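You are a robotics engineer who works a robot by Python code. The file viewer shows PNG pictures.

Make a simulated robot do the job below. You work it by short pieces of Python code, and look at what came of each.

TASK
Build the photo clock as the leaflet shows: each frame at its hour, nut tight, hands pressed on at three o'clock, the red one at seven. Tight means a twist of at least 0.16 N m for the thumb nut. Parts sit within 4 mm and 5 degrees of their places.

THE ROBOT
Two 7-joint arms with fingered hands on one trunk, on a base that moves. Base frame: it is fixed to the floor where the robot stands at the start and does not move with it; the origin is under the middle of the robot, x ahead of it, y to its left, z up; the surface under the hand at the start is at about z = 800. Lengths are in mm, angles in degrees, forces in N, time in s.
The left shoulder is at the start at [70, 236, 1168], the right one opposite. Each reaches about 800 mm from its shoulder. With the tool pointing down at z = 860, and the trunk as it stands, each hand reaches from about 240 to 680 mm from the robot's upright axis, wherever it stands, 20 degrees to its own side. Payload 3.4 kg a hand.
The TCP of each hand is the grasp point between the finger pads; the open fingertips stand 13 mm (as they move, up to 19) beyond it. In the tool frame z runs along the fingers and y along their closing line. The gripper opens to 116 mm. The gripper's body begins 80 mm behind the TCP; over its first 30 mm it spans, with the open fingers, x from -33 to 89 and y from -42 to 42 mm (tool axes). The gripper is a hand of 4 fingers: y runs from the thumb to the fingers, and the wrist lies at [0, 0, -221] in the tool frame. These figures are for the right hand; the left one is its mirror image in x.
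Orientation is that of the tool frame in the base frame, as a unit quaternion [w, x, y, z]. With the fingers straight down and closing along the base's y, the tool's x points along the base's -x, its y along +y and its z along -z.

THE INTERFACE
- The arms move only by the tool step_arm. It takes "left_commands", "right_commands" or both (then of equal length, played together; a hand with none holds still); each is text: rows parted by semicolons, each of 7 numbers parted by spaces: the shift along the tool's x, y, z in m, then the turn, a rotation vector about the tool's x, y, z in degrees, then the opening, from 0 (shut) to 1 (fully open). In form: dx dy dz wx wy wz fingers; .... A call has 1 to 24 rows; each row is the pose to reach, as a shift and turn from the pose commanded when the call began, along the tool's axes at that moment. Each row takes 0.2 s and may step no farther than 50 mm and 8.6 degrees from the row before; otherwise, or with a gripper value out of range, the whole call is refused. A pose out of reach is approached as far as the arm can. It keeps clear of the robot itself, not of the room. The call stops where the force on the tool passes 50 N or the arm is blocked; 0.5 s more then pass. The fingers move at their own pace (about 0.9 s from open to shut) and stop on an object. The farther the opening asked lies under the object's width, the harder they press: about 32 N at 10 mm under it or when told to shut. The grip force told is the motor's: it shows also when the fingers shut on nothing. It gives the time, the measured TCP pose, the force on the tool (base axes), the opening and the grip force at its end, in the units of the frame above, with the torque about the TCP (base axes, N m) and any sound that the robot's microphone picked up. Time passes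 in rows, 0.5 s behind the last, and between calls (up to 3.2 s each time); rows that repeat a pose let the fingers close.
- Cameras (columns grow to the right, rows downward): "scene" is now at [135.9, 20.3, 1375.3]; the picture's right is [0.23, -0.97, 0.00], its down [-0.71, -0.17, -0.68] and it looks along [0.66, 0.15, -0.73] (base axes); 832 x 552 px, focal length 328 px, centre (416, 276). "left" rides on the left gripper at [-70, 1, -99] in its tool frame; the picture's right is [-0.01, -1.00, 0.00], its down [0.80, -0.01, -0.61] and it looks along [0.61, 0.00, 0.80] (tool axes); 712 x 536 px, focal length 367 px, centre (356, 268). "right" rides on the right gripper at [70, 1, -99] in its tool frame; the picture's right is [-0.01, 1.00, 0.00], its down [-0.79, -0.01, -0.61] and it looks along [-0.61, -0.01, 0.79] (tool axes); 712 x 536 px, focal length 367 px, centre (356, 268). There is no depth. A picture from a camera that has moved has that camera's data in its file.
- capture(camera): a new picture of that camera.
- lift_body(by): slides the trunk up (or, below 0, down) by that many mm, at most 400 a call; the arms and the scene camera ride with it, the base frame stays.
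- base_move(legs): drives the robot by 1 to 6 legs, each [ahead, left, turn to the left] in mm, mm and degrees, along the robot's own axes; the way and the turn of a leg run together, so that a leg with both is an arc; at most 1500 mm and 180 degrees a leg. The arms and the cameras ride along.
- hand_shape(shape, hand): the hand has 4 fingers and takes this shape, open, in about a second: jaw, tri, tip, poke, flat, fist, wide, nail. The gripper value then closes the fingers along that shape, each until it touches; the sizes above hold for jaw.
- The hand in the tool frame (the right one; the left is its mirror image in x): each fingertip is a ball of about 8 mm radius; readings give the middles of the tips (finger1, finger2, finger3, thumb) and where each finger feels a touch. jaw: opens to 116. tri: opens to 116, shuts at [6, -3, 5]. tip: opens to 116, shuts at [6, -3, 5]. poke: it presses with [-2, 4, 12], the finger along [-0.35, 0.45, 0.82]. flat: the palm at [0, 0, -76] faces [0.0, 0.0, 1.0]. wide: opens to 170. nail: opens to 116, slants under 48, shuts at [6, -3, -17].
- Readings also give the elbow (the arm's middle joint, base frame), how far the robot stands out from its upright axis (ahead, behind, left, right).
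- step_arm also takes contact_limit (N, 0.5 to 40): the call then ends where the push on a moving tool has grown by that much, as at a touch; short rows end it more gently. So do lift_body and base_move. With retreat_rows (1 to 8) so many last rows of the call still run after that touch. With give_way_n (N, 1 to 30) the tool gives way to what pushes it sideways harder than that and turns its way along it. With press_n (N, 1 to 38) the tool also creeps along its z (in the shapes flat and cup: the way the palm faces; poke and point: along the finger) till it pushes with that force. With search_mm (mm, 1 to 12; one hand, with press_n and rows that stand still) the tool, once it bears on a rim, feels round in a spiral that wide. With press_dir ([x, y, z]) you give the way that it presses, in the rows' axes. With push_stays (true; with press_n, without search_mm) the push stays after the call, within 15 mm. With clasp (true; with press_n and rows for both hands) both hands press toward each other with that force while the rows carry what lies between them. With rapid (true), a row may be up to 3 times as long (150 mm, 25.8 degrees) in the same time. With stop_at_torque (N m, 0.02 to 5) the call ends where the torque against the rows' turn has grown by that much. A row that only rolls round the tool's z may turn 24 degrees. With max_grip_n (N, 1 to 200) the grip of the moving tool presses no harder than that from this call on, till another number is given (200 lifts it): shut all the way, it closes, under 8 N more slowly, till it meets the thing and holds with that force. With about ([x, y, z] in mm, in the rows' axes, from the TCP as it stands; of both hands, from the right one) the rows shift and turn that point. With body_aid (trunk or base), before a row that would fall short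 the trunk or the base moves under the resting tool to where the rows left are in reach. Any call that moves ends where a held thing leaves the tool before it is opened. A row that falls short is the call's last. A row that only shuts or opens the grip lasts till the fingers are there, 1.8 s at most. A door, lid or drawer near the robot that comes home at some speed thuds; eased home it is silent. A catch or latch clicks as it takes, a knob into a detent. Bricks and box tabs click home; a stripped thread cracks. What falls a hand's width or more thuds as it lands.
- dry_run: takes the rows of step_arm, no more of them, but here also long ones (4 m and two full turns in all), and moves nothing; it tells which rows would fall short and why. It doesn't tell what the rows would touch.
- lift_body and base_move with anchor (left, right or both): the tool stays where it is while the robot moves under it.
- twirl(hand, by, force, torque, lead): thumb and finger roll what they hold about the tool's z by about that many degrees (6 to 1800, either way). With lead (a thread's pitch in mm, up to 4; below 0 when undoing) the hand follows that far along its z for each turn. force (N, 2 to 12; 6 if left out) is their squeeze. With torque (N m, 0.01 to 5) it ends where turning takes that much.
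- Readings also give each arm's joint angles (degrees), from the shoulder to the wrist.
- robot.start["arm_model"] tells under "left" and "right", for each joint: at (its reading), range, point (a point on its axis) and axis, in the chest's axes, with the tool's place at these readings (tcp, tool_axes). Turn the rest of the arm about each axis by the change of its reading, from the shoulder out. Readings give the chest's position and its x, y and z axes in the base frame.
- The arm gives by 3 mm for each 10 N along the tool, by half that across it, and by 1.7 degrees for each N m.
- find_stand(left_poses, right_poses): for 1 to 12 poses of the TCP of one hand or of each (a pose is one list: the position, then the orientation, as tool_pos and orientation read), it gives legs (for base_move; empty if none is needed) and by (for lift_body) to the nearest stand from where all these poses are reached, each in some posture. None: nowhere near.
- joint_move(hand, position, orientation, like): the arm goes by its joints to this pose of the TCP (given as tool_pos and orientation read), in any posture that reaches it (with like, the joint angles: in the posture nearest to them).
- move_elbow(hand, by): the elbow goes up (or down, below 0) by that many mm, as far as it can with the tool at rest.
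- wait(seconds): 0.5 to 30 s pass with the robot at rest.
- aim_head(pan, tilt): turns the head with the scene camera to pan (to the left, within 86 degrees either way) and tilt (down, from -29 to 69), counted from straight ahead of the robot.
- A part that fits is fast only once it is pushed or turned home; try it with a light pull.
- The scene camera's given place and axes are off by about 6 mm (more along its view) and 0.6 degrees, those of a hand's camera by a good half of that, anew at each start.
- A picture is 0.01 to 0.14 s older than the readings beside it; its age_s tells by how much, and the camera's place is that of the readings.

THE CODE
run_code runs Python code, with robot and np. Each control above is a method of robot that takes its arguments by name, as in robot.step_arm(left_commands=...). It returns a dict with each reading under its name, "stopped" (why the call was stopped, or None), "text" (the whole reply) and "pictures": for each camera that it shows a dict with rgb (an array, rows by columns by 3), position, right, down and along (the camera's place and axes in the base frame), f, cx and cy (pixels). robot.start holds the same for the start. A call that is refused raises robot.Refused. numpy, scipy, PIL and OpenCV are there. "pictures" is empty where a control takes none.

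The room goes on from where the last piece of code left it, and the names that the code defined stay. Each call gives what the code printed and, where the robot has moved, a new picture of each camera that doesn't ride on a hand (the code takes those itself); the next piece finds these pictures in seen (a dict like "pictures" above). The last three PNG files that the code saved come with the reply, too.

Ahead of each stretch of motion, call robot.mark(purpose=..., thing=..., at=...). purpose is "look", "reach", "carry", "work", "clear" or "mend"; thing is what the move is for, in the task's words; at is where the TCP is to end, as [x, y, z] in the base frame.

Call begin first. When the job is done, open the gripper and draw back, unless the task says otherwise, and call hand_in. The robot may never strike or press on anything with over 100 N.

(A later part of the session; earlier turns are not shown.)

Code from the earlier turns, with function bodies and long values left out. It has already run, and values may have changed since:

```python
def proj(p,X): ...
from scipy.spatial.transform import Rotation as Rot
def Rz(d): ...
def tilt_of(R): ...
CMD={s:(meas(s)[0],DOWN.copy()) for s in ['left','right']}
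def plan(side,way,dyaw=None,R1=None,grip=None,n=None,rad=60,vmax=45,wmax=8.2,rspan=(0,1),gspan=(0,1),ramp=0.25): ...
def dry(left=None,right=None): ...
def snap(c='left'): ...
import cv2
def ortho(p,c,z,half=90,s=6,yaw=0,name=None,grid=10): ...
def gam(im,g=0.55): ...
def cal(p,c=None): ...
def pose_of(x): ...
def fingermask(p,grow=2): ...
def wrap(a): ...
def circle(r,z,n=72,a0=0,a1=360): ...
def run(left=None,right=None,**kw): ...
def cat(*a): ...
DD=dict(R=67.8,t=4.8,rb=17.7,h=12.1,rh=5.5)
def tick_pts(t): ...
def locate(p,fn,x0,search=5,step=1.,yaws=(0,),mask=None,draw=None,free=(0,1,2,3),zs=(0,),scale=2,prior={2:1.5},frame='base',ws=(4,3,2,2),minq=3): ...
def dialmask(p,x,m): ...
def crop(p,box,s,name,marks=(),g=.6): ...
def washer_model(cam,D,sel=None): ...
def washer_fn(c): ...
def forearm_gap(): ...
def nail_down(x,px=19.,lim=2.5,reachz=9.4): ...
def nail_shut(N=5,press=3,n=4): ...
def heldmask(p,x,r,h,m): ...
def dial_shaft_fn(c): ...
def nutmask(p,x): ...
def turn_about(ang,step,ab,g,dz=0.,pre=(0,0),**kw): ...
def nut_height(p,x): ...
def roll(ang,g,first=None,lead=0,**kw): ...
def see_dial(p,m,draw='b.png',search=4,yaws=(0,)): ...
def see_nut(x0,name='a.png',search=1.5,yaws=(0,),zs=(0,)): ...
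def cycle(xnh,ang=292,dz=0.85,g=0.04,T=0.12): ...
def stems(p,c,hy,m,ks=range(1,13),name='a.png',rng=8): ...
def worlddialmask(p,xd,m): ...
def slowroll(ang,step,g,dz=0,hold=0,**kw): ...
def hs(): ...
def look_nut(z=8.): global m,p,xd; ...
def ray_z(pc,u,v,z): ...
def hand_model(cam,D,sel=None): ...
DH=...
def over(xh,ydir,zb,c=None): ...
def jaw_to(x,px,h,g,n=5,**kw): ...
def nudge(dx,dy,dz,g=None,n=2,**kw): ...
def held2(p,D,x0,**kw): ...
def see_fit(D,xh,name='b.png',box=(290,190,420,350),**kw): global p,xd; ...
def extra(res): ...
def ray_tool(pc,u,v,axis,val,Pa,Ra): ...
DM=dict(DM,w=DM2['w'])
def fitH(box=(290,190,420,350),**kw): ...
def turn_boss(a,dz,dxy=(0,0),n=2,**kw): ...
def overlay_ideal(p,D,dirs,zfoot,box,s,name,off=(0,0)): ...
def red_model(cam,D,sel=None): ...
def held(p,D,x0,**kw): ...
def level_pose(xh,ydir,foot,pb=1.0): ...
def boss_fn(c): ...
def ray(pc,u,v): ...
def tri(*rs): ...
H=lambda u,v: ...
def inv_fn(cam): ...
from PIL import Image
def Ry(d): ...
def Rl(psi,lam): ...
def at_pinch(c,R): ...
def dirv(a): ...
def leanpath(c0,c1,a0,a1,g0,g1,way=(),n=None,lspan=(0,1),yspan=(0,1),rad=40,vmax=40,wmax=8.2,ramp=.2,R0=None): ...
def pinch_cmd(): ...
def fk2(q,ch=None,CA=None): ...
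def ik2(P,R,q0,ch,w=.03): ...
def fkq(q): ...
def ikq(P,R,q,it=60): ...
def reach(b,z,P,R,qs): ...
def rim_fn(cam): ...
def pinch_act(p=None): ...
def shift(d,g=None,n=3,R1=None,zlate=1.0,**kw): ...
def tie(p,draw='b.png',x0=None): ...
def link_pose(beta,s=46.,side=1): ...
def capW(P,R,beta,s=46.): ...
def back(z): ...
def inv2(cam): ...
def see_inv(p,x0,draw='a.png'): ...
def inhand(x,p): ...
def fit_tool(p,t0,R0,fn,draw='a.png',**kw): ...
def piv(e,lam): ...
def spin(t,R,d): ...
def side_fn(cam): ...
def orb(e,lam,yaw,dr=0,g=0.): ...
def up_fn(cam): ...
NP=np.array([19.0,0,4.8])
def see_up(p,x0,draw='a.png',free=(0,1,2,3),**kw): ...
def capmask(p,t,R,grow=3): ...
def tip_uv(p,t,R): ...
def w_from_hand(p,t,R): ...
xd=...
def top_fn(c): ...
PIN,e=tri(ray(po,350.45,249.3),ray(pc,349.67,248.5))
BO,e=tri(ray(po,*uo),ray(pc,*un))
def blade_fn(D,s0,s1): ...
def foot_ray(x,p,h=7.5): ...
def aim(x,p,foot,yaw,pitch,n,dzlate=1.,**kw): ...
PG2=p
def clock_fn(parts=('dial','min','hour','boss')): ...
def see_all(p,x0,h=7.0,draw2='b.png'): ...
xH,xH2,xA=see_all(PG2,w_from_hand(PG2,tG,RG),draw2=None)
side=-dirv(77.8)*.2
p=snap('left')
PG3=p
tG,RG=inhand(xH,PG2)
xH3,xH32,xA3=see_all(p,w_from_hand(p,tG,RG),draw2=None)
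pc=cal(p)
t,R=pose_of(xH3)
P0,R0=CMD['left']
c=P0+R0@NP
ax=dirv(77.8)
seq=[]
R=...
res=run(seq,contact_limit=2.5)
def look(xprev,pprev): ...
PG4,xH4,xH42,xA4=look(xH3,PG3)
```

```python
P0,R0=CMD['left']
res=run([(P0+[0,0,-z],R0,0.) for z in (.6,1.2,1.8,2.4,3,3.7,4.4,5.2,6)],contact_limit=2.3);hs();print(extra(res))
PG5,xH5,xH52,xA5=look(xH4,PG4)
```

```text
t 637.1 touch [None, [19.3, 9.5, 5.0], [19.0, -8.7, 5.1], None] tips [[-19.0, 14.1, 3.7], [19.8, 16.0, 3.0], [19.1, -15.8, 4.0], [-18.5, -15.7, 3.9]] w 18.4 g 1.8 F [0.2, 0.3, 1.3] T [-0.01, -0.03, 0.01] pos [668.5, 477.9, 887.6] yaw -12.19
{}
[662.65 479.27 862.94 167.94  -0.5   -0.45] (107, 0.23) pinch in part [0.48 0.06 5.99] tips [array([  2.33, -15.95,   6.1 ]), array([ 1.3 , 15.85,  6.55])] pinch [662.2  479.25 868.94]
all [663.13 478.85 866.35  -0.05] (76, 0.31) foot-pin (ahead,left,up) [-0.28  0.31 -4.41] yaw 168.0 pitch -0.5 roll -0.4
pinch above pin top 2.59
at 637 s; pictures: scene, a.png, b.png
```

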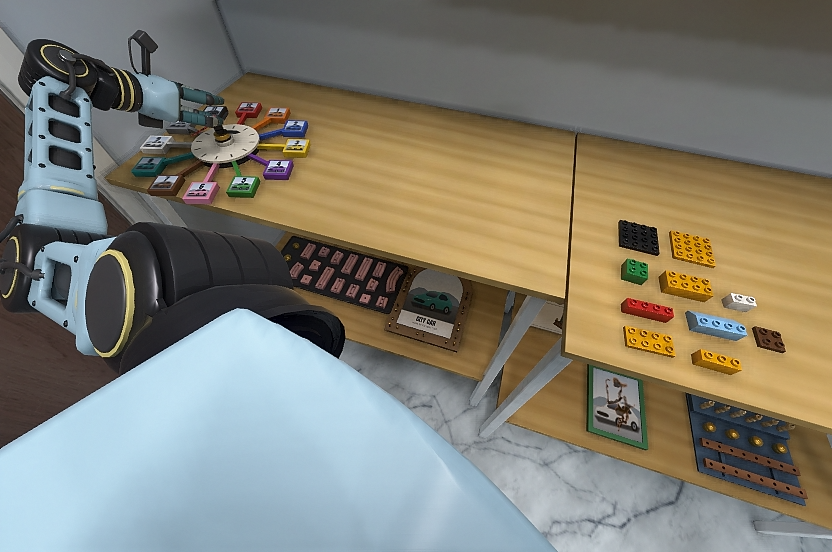

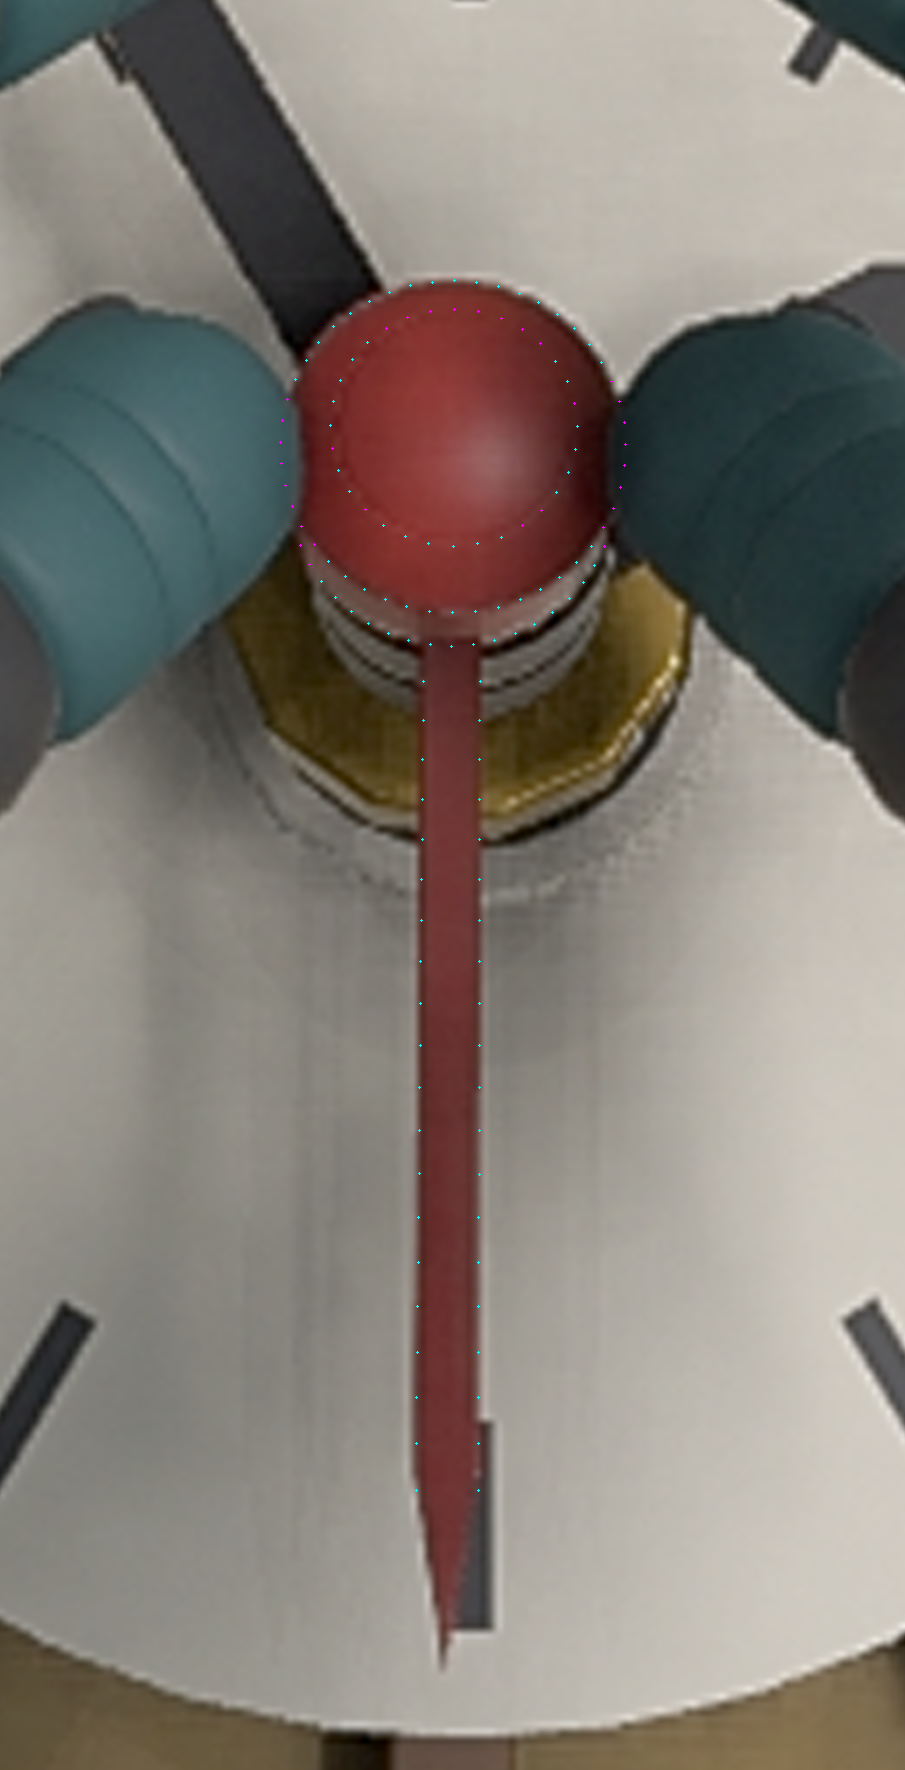

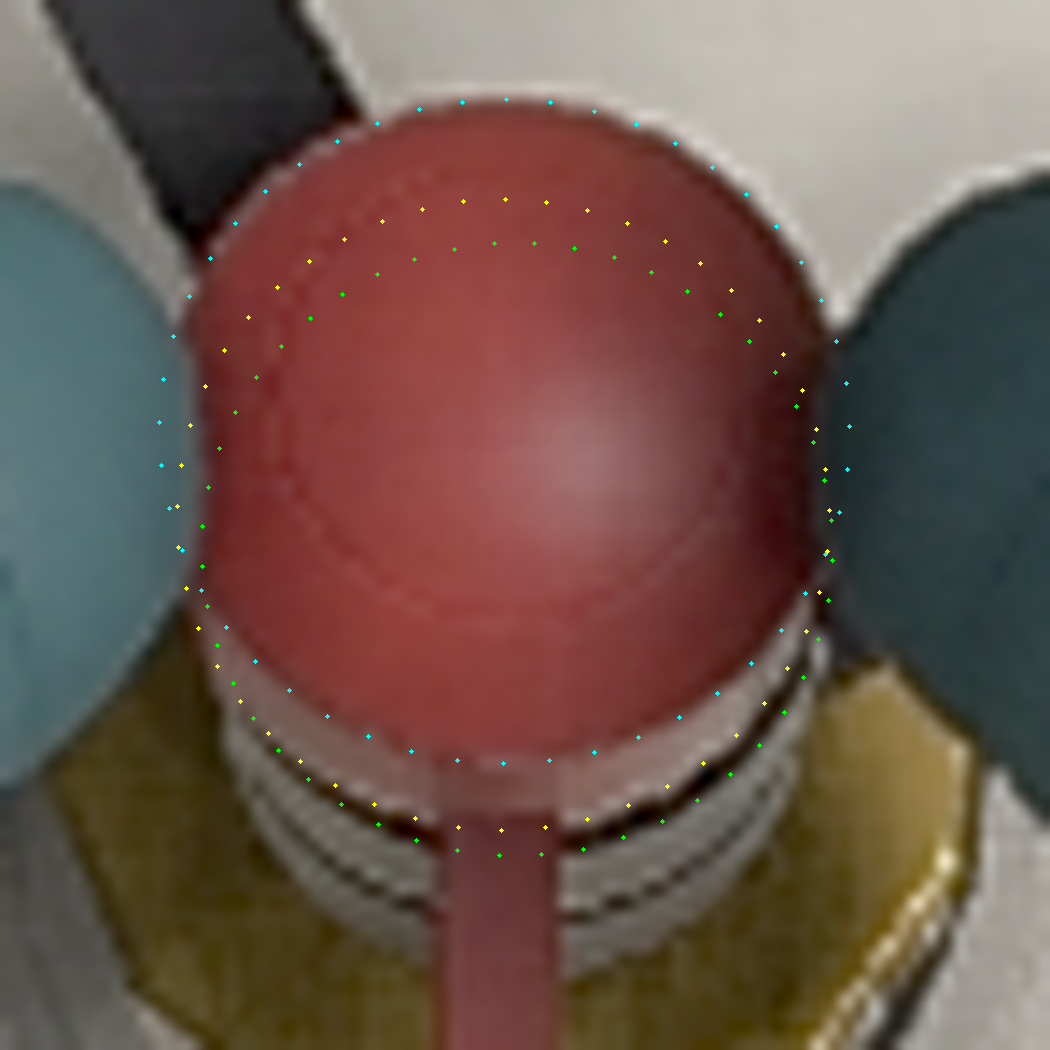

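```python
P0,R0=CMD['left']
res=run([(P0+[0,0,-z],R0,0.) for z in (.6,1.2,1.8,2.3,2.8,3.3,3.8,4.2)],contact_limit=4.5);hs();print(extra(res))
PG6,xH6,xH62,xA6=look(xH5,PG5)
```

```text
t 641.0 touch [None, [17.2, 8.6, 2.9], [18.1, -7.1, 2.8], None] tips [[-19.0, 14.1, 3.7], [19.8, 16.0, 3.0], [18.8, -14.4, 4.3], [-18.5, -15.7, 3.9]] w 18.4 g 2.8 F [-0.2, 0.8, 1.5] T [0.02, -0.02, 0.03] pos [668.9, 476.3, 884.6] yaw -11.85
{'heard': 'snap'}
[662.66 478.83 859.12 167.95  -0.13   0.61] (102, 0.32) pinch in part [1.06 0.48 5.99] tips [array([  2.88, -15.53,   6.43]), array([ 1.47, 14.88,  6.34])] pinch [661.55 478.64 865.12]
all [662.7  478.85 866.23  -0.15] (79, 0.28) foot-pin (ahead,left,up) [ 0.25 -0.01 -8.11] yaw 168.1 pitch -0.1 roll 0.6
pinch above pin top -1.12
at 641 s; pictures: scene, a.png, b.png
```

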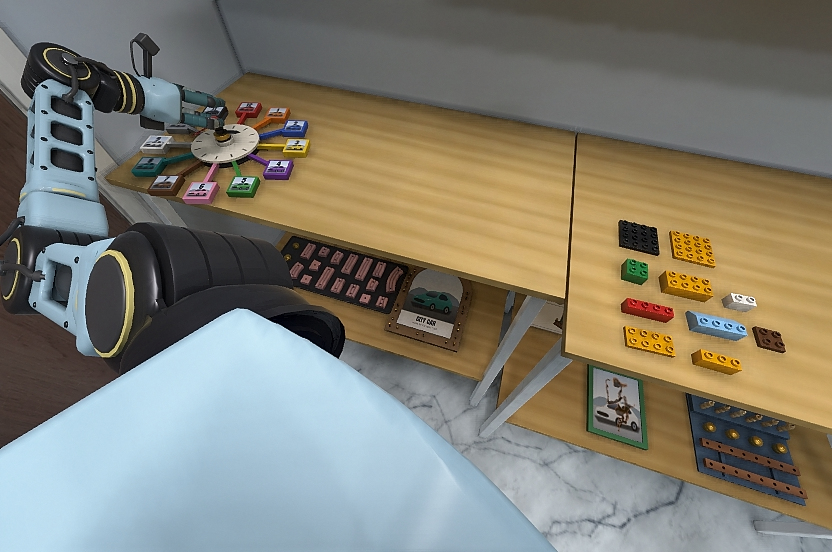

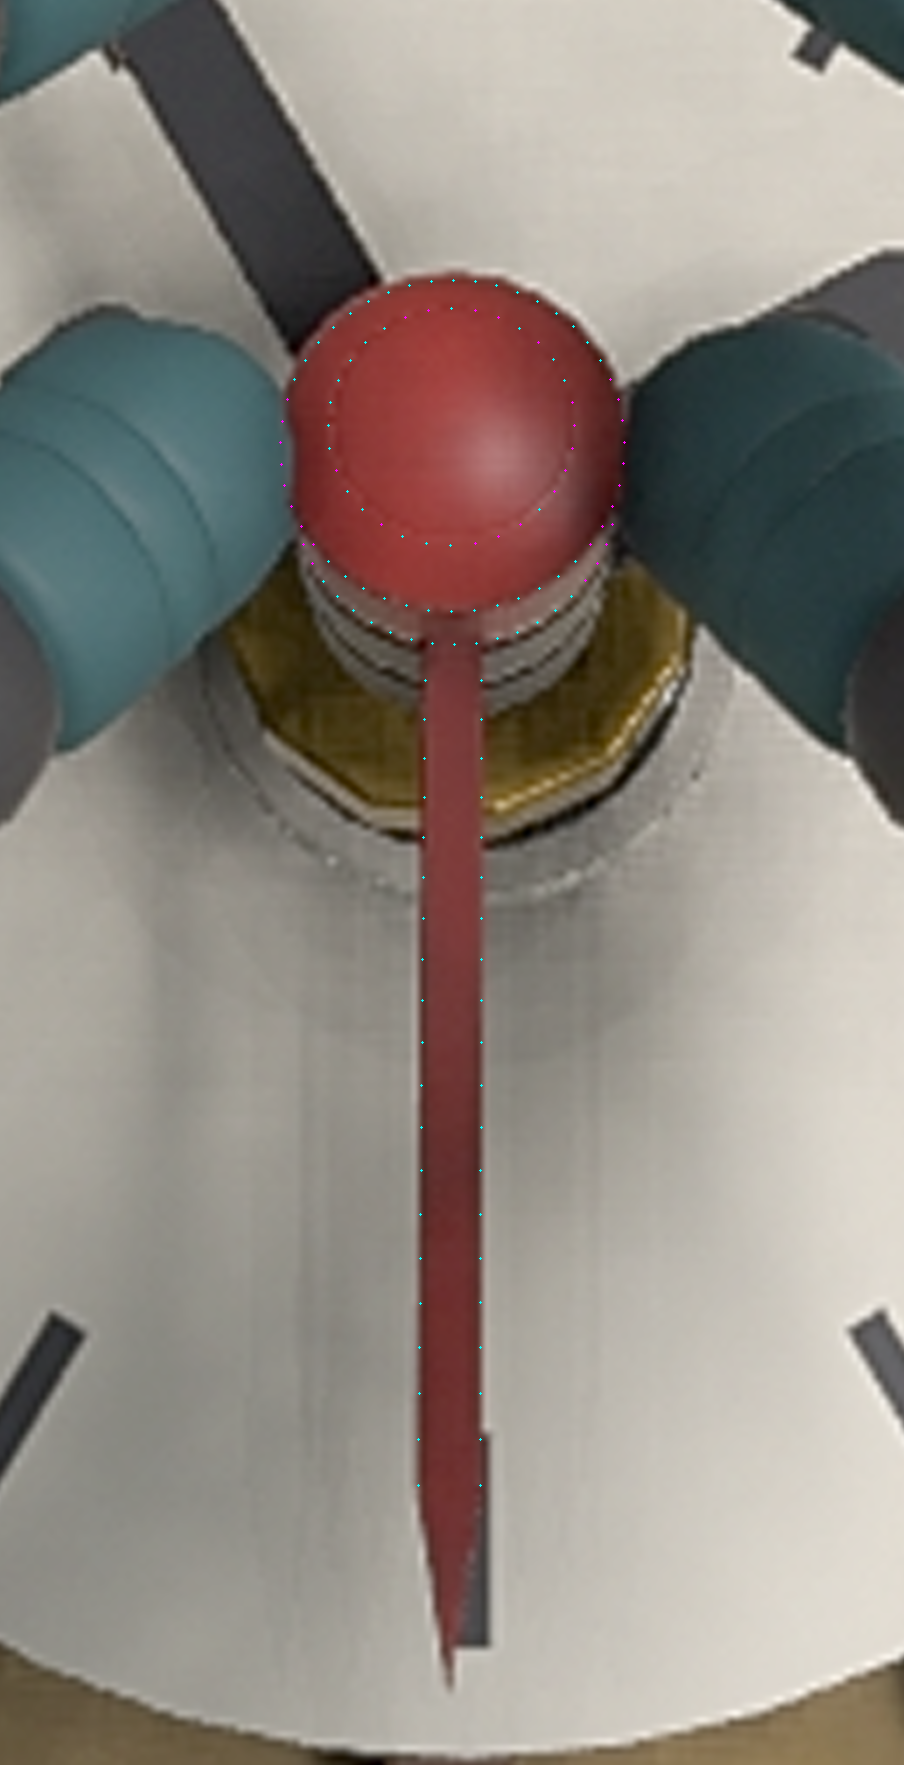

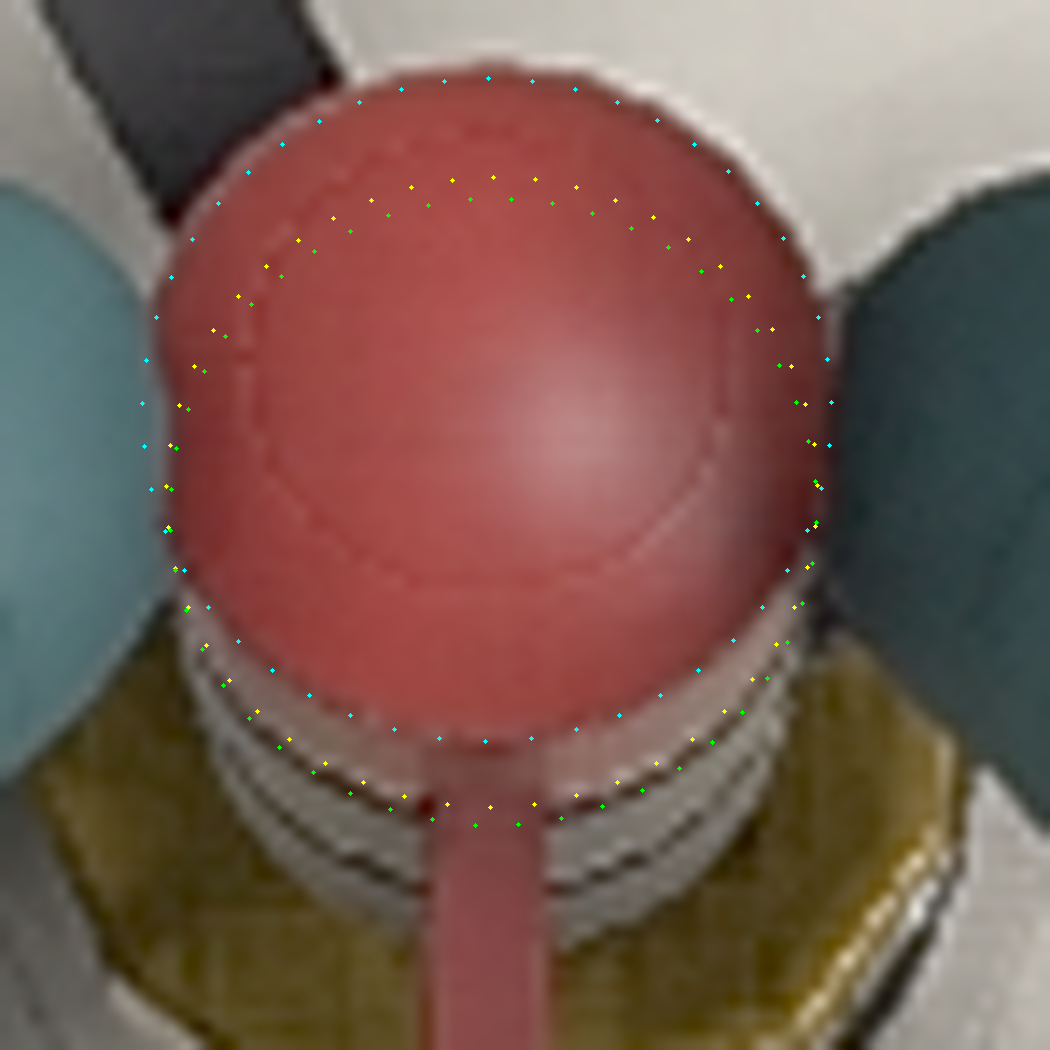

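```python
robot.mark(purpose='work',thing='red hand',at=[669,476,887])
P0,R0=CMD['left']
res=run([(P0+[0,0,z],R0,0.) for z in (.5,1,1.5,2,2.5,3,3,3)],contact_limit=3.0);hs();print(extra(res))
p=snap('left');PG7=p
def seat(p,x0,draw='a.png'):
    x=see_up(p,x0,free=(0,1,2,3),prior={2:3.},search=.5,step=.25,zs=(-2,-1,0,1,2),ws=(2,2,2),draw=draw);t,R=inhand(x,p);m=fingermask(p,1)|capmask(p,t,R,1)
    xa,i=locate(p,clock_fn(('dial','min')),np.r_[PIN,0],mask=m,search=2,zs=(-1,0,1),free=(0,1,2,3),prior={2:2.})
    print('cap-pin',Rz(12.2)@(x[:3]-xa[:3]),'yaw %.1f'%(x[3]-xa[3]),'pinch above pin top %.2f'%(pinch_act(p)[2]-xa[2]),i);return x,xa
seat(PG6,np.r_[xA6[:2],xA6[2]-6.3,168,0,0],None);seat(PG7,np.r_[xA6[:2],xA6[2]-6.3,168,0,0])
Image.fromarray(np.hstack([cv2.resize(gam(q['rgb'],.6)[250:335,315:390],None,fx=8,fy=8,interpolation=cv2.INTER_CUBIC) for q in (PG6,PG7)])).save('b.png')
```

```text
t 643.5 touch [None, [18.1, 8.9, 3.8], [17.7, -7.8, 3.2], None] tips [[-19.0, 14.1, 3.7], [19.8, 16.0, 3.0], [18.9, -16.2, 3.7], [-18.5, -15.7, 3.9]] w 18.4 g 2.4 F [0.0, 0.3, -0.7] T [0.01, 0.02, -0.03] pos [668.9, 477.0, 886.9] yaw -12.03
{'left_mean force': [-0.15, 0.03, -1.26], 'right_mean force': [-0.05, -0.06, 0.07]}
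[661.97 479.06 862.31 168.07   0.     0.  ] (97, 0.17) pinch in part [0.33 0.5  2.8 ] tips [array([  2.12, -15.52,   3.07]), array([ 0.77, 14.89,  3.31])] pinch [661.55 478.64 865.12]
cap-pin [-0.76  0.06 -3.92] yaw 168.2 pinch above pin top -1.11 (79, 0.28)
[662.64 480.26 861.98 167.93   0.     0.  ] (107, 0.2) pinch in part [0.02 0.39 4.61] tips [array([  1.85, -15.63,   4.87]), array([ 0.98, 16.58,  5.38])] pinch [662.54 479.89 866.59]
cap-pin [-0.66  0.01 -4.25] yaw 168.0 pinch above pin top 0.35 (75, 0.27)
at 644 s; pictures: scene, a.png, b.png
```

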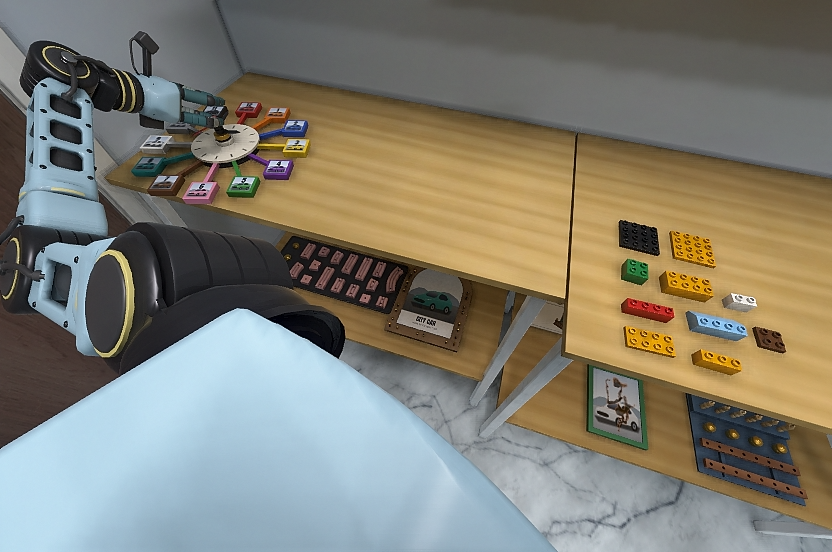

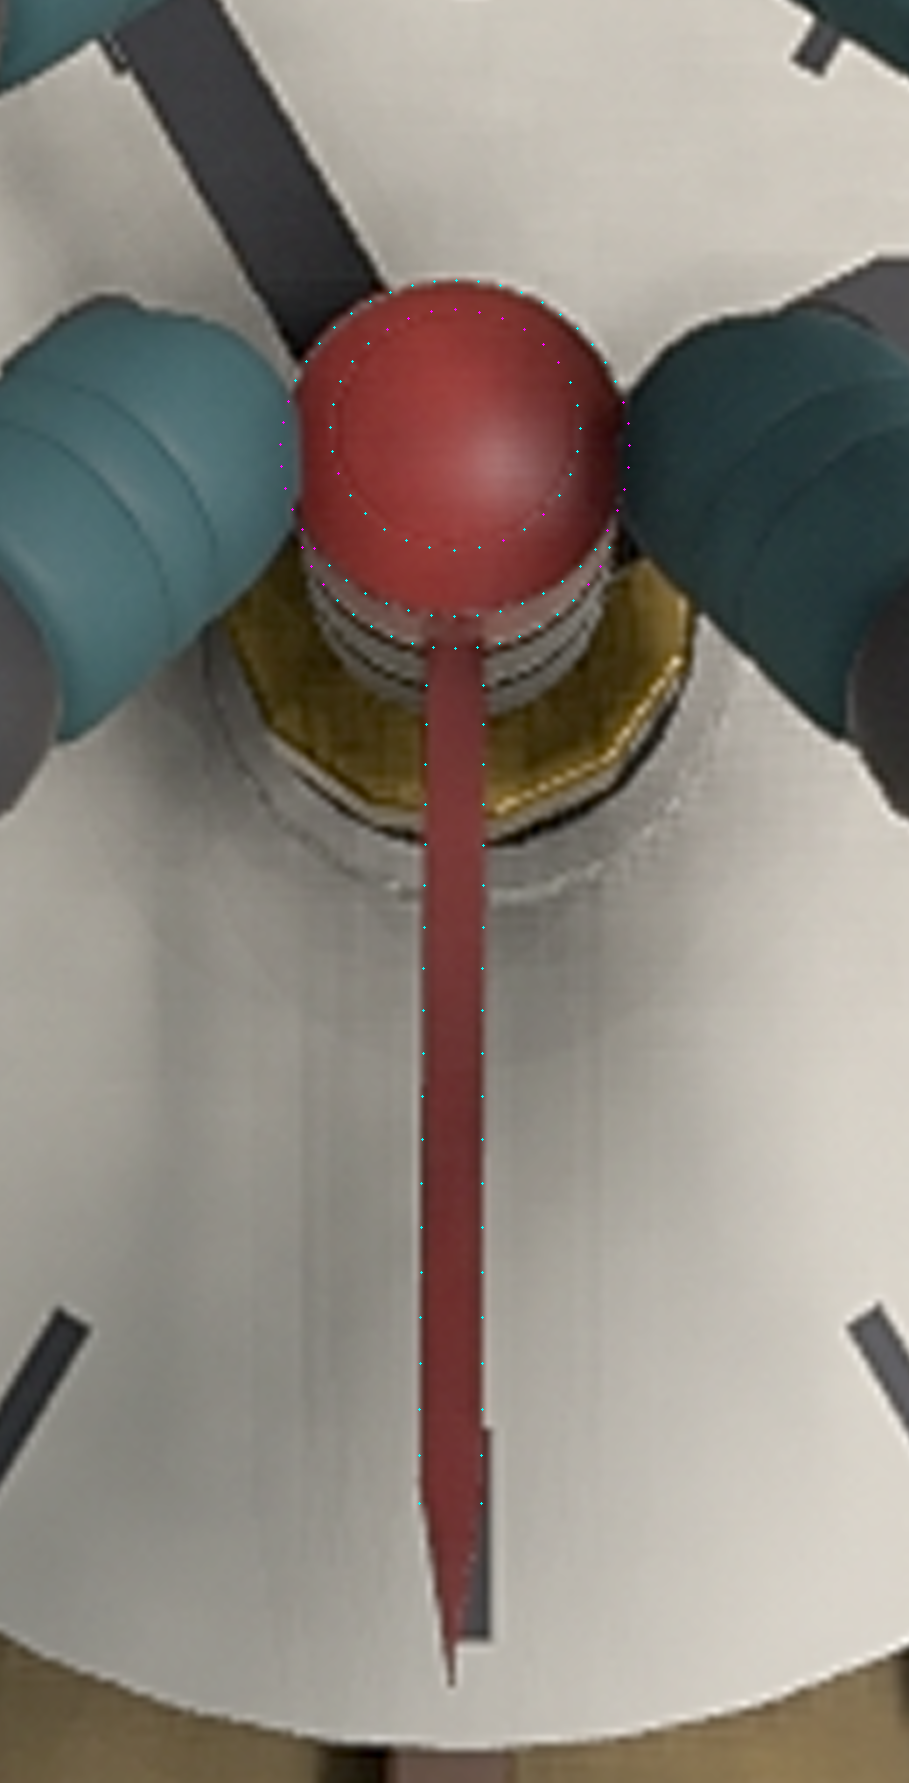

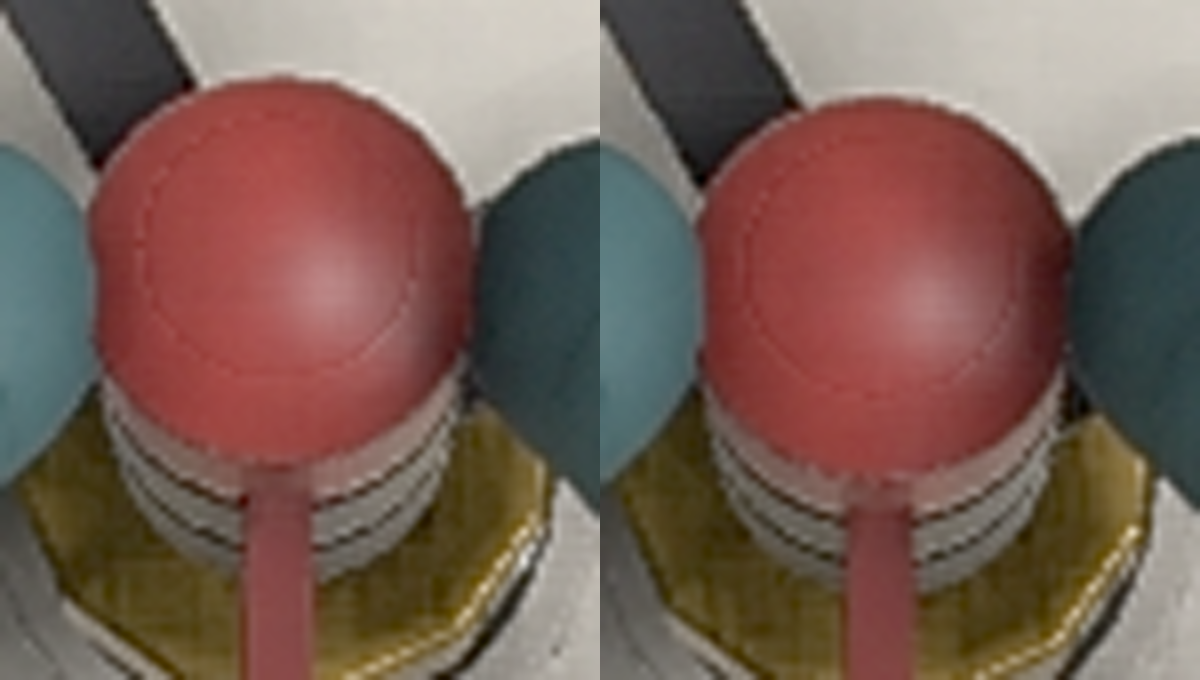

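```python
P0,R0=CMD['left'];c0=pinch_cmd();E2=np.array([640,470,1000.])
LR=[(P0,R0,.3)]
CMDs=CMD['left'];L2=plan('left',[P0+[0,0,45],at_pinch(E2,R0)],grip=1.0,vmax=30,rad=30)
L2=[(P,R,max(.3,min(1,.3+(P[2]-P0[2]-5)/90))) for P,R,g in L2]
print(len(L2),dry(LR+L2).split('\n')[0])
robot.mark(purpose='clear',thing='red hand',at=[round(float(v),1) for v in L2[-1][0]])
res=run(LR+L2);hs();print(extra(res))
p=snap('left');PZ=p
Image.fromarray(p['rgb']).resize((1424,1072),Image.LANCZOS).save('a.png')
ps=snap('scene');crop(ps,(110,80,340,220),6,'b.png',g=.8)
```

```text
6 every row is in reach
t 648.2 touch None tips [[-19.5, 65.5, 5.3], [19.5, 65.7, 5.2], [19.4, -66.4, 5.1], [-19.5, -65.9, 4.6]] w 115.9 g 0.1 F [1.1, -0.2, 0.4] T [-0.04, -0.03, 0.03] pos [644.9, 468.6, 1019.7] yaw -11.85
{}
at 648 s; pictures: scene, a.png, b.png
```

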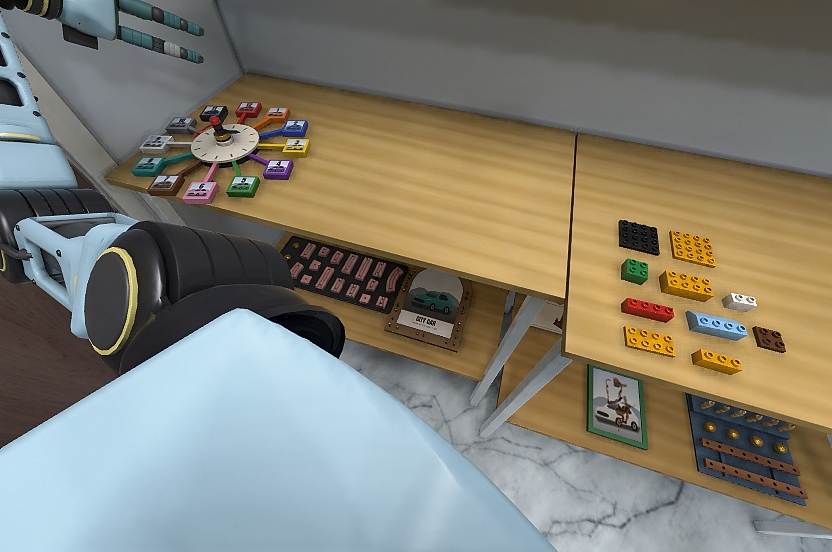

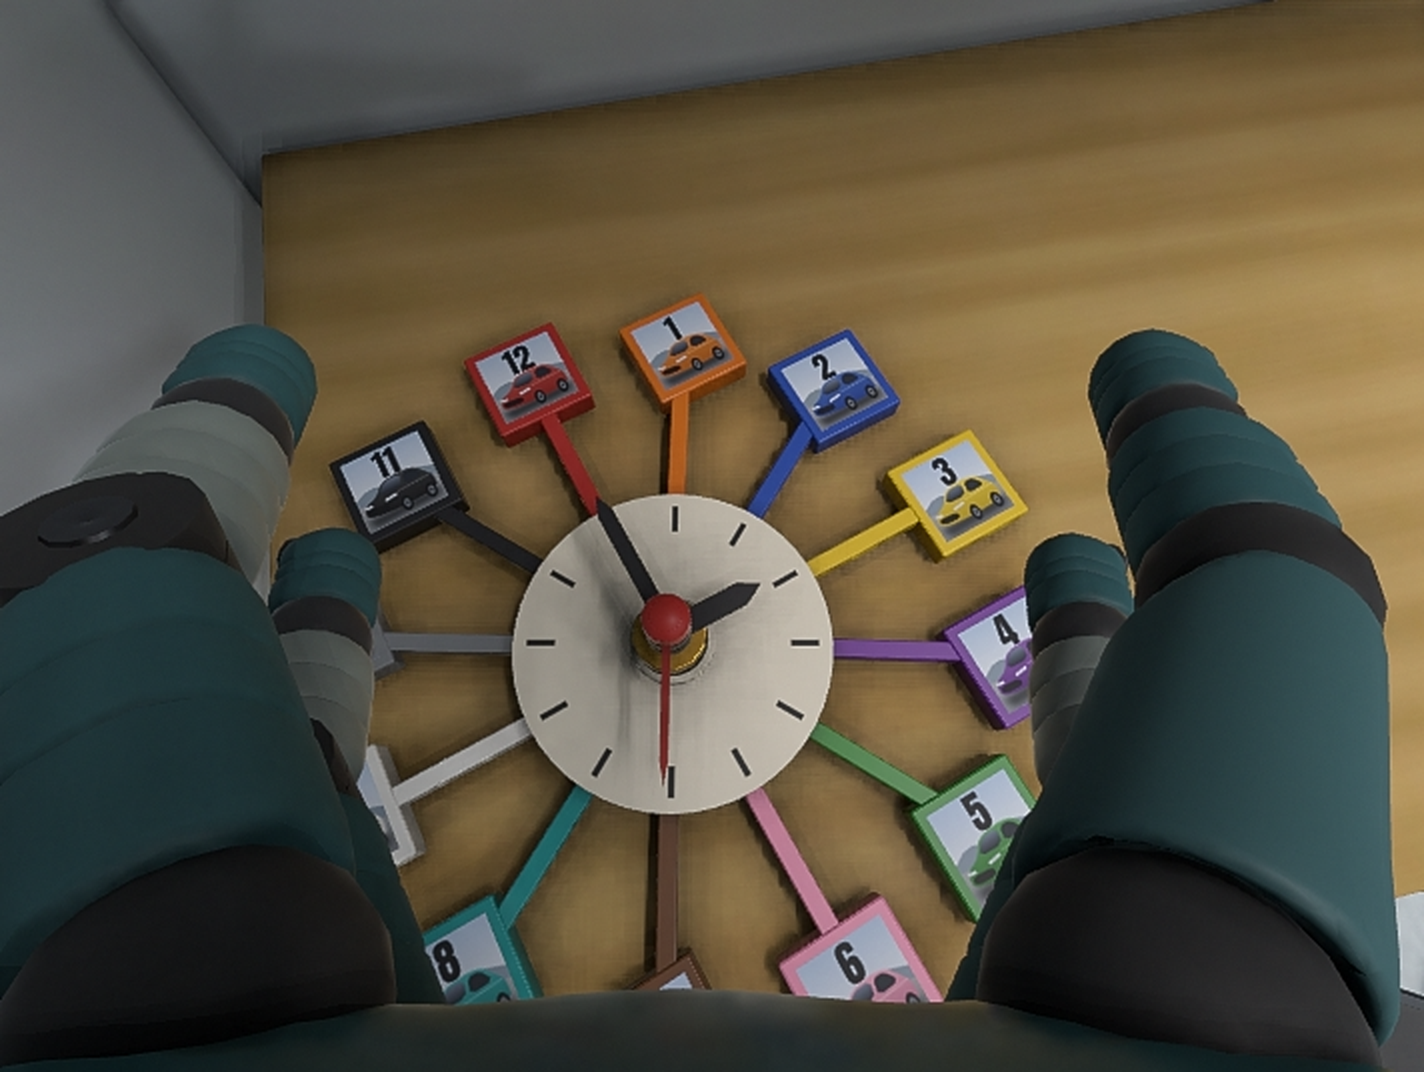

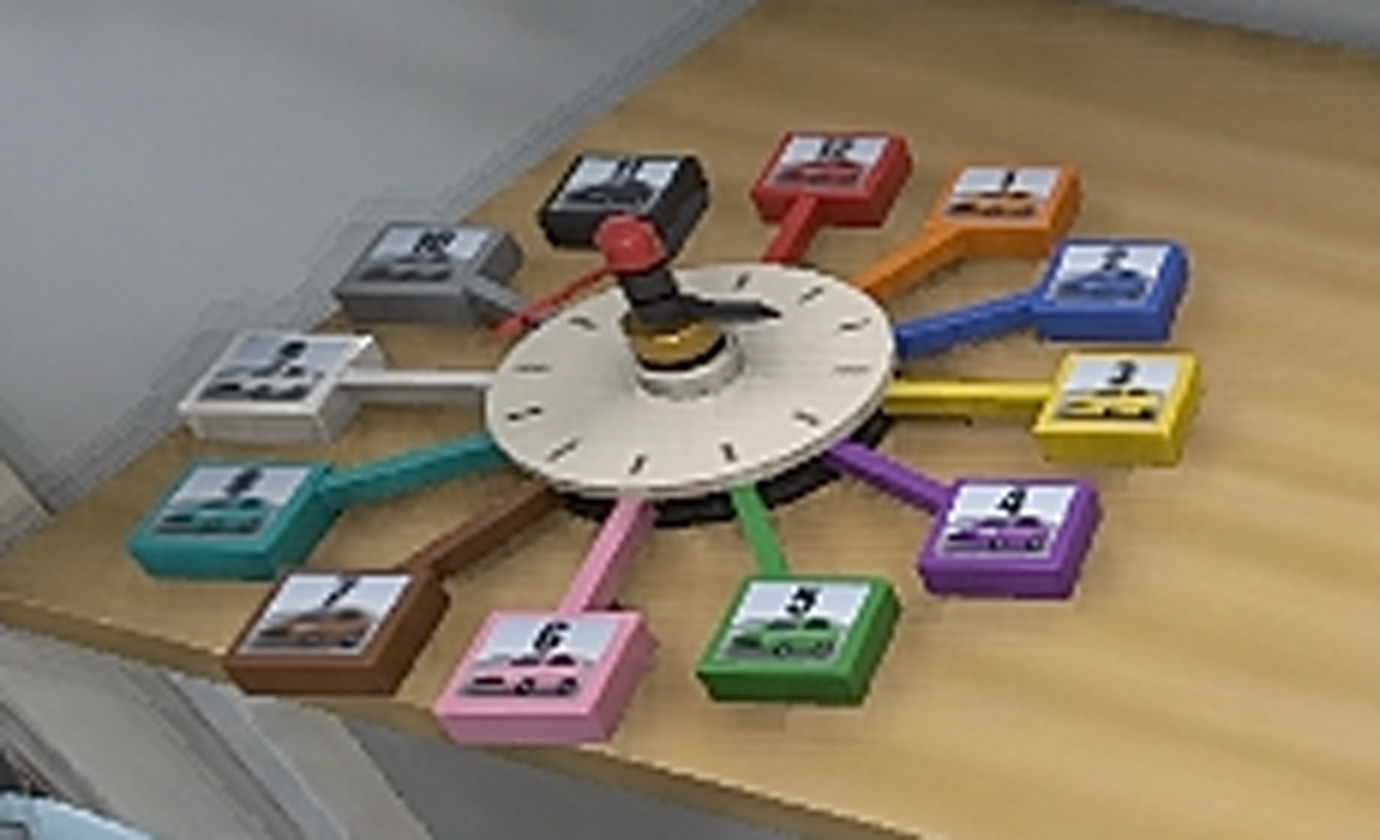

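```python
p=PZ;m=fingermask(p,2)
xz,i=locate(p,lambda c:cat(circle(67.8,4.8,90),tick_pts(DD['t'])),np.r_[662.5,478.4,813.3,-11.9],mask=m,search=5,yaws=(-1,0,1),zs=(-2,0,2),free=(0,1,2,3),prior={2:3.});print('dial',xz[:4],i)
S=xz[:3]+(BO-xd[:3]);twelve=xz[3]+30
for nm,D,s1,z,h in (('hour',DH,33,-17.4,3),('minute',DM,50,-8.03,0),('red',dict(w=1.45,L1=49.5,L=58.),48,1.3,7)):
    x,i=locate(p,blade_fn(D,14,s1),np.r_[S[:2],S[2]+z,twelve-30*h],mask=m,search=0,yaws=np.arange(-4,4.1,1),free=(3,),ws=(3,2,2));print(nm,'off its mark by %.1f deg'%wrap(x[3]-(twelve-30*h)),i)
pc=cal(p)
def stem_fn(c): return np.array([[s,y,0] for y in (-3.2,3.2) for s in np.linspace(76,116,12)]),np.tile([1.,0,0],(24,1))
o=[]
for k in range(1,13):
    x,i=locate(p,stem_fn,np.r_[S[:2],xz[2],twelve-30*k],mask=m,search=0,yaws=np.arange(-3,3.1,.5),free=(3,),ws=(2,2));o.append((k,round(float(wrap(x[3]-(twelve-30*k))),1)))
print(o)
ortho(pc,S,xz[2],half=190,s=2.8,yaw=twelve,name='a.png',grid=0)
crop(robot.start['pictures']['scene'],(355,0,585,115),6,'b.png',g=1.)
```

```text
dial [659.36 477.02 814.56 -11.85] (204, 0.22)
hour off its mark by -2.1 deg (40, 0.08)
minute off its mark by -0.7 deg (40, 0.1)
red off its mark by -0.2 deg (39, 0.19)
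[(1, -0.8), (2, -2.0), (3, -1.6), (4, -1.4), (5, -0.9), (6, -0.8), (7, -0.4), (8, -0.3), (9, -0.3), (10, -0.7), (11, 0.3), (12, -0.6)]
at 648 s; pictures: a.png, b.png
```

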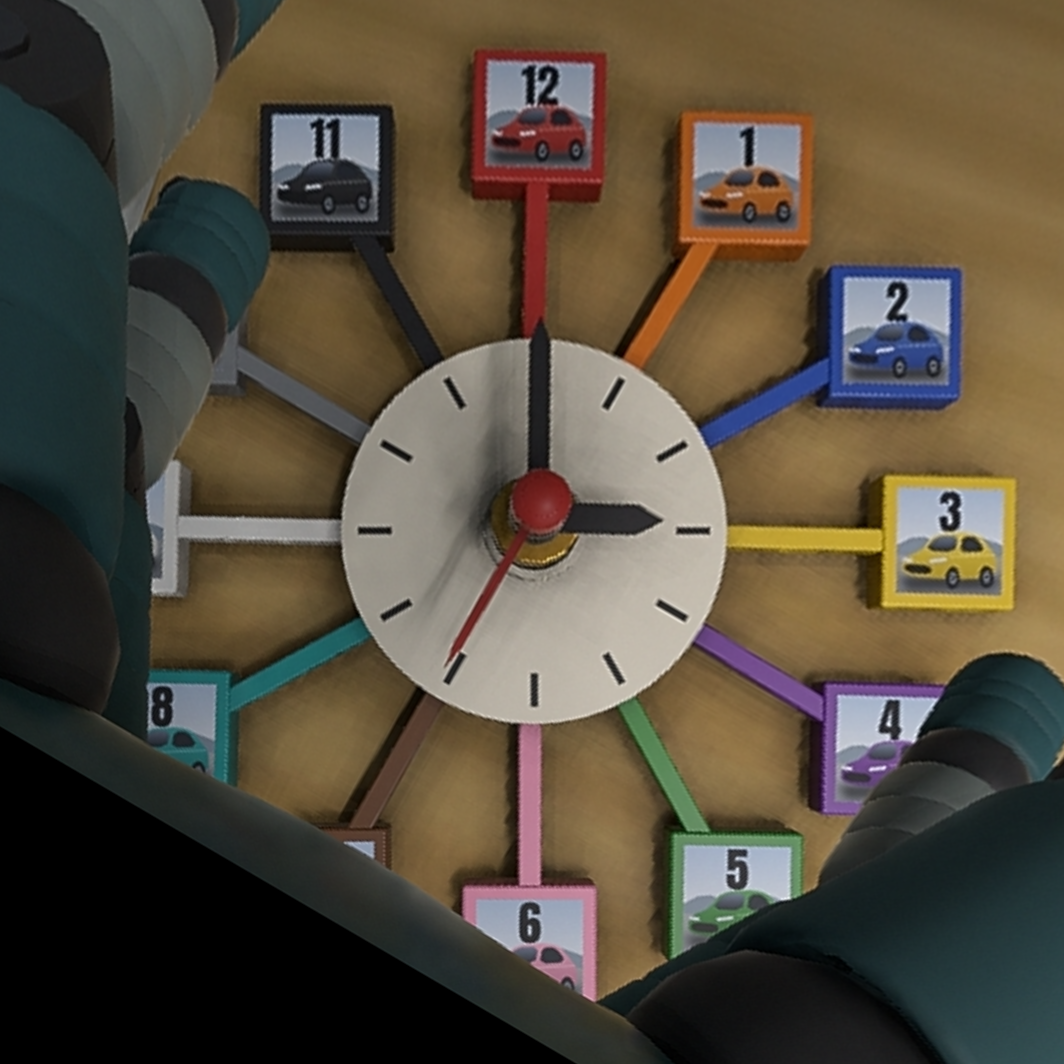

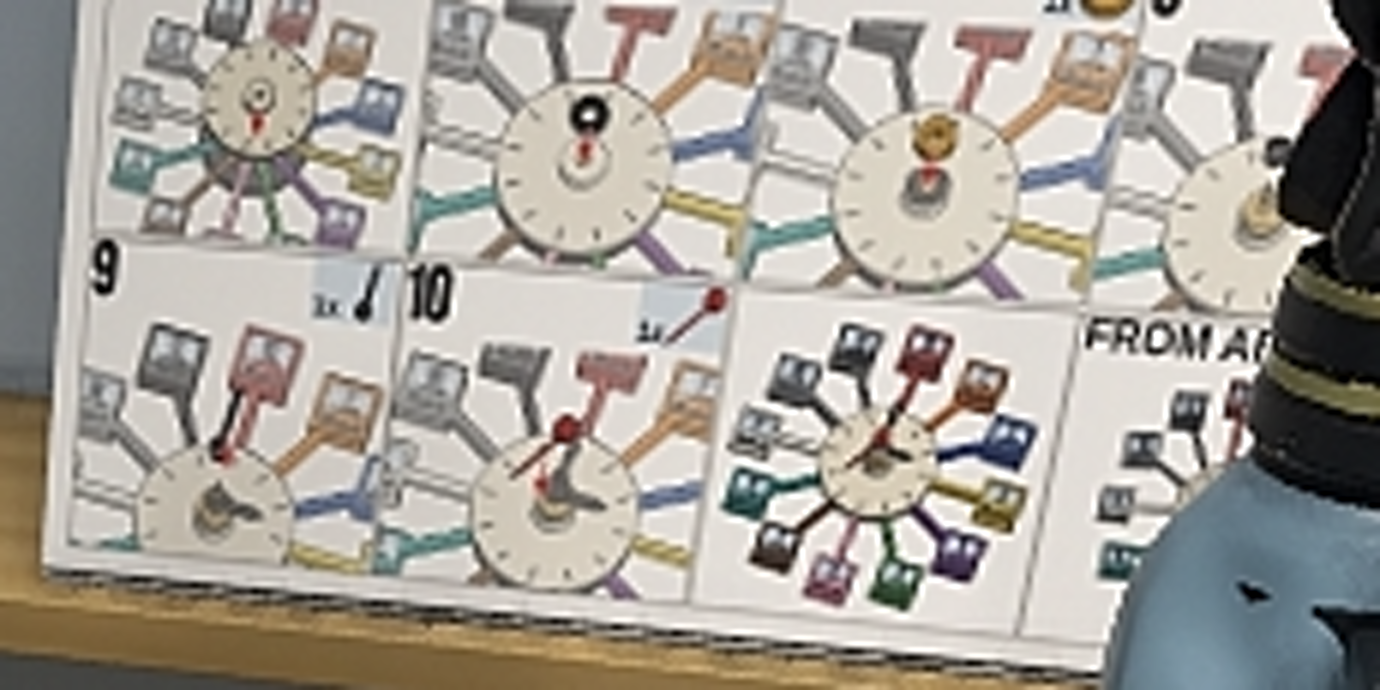

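Request:
hand_in()

```text
Handed in.
```

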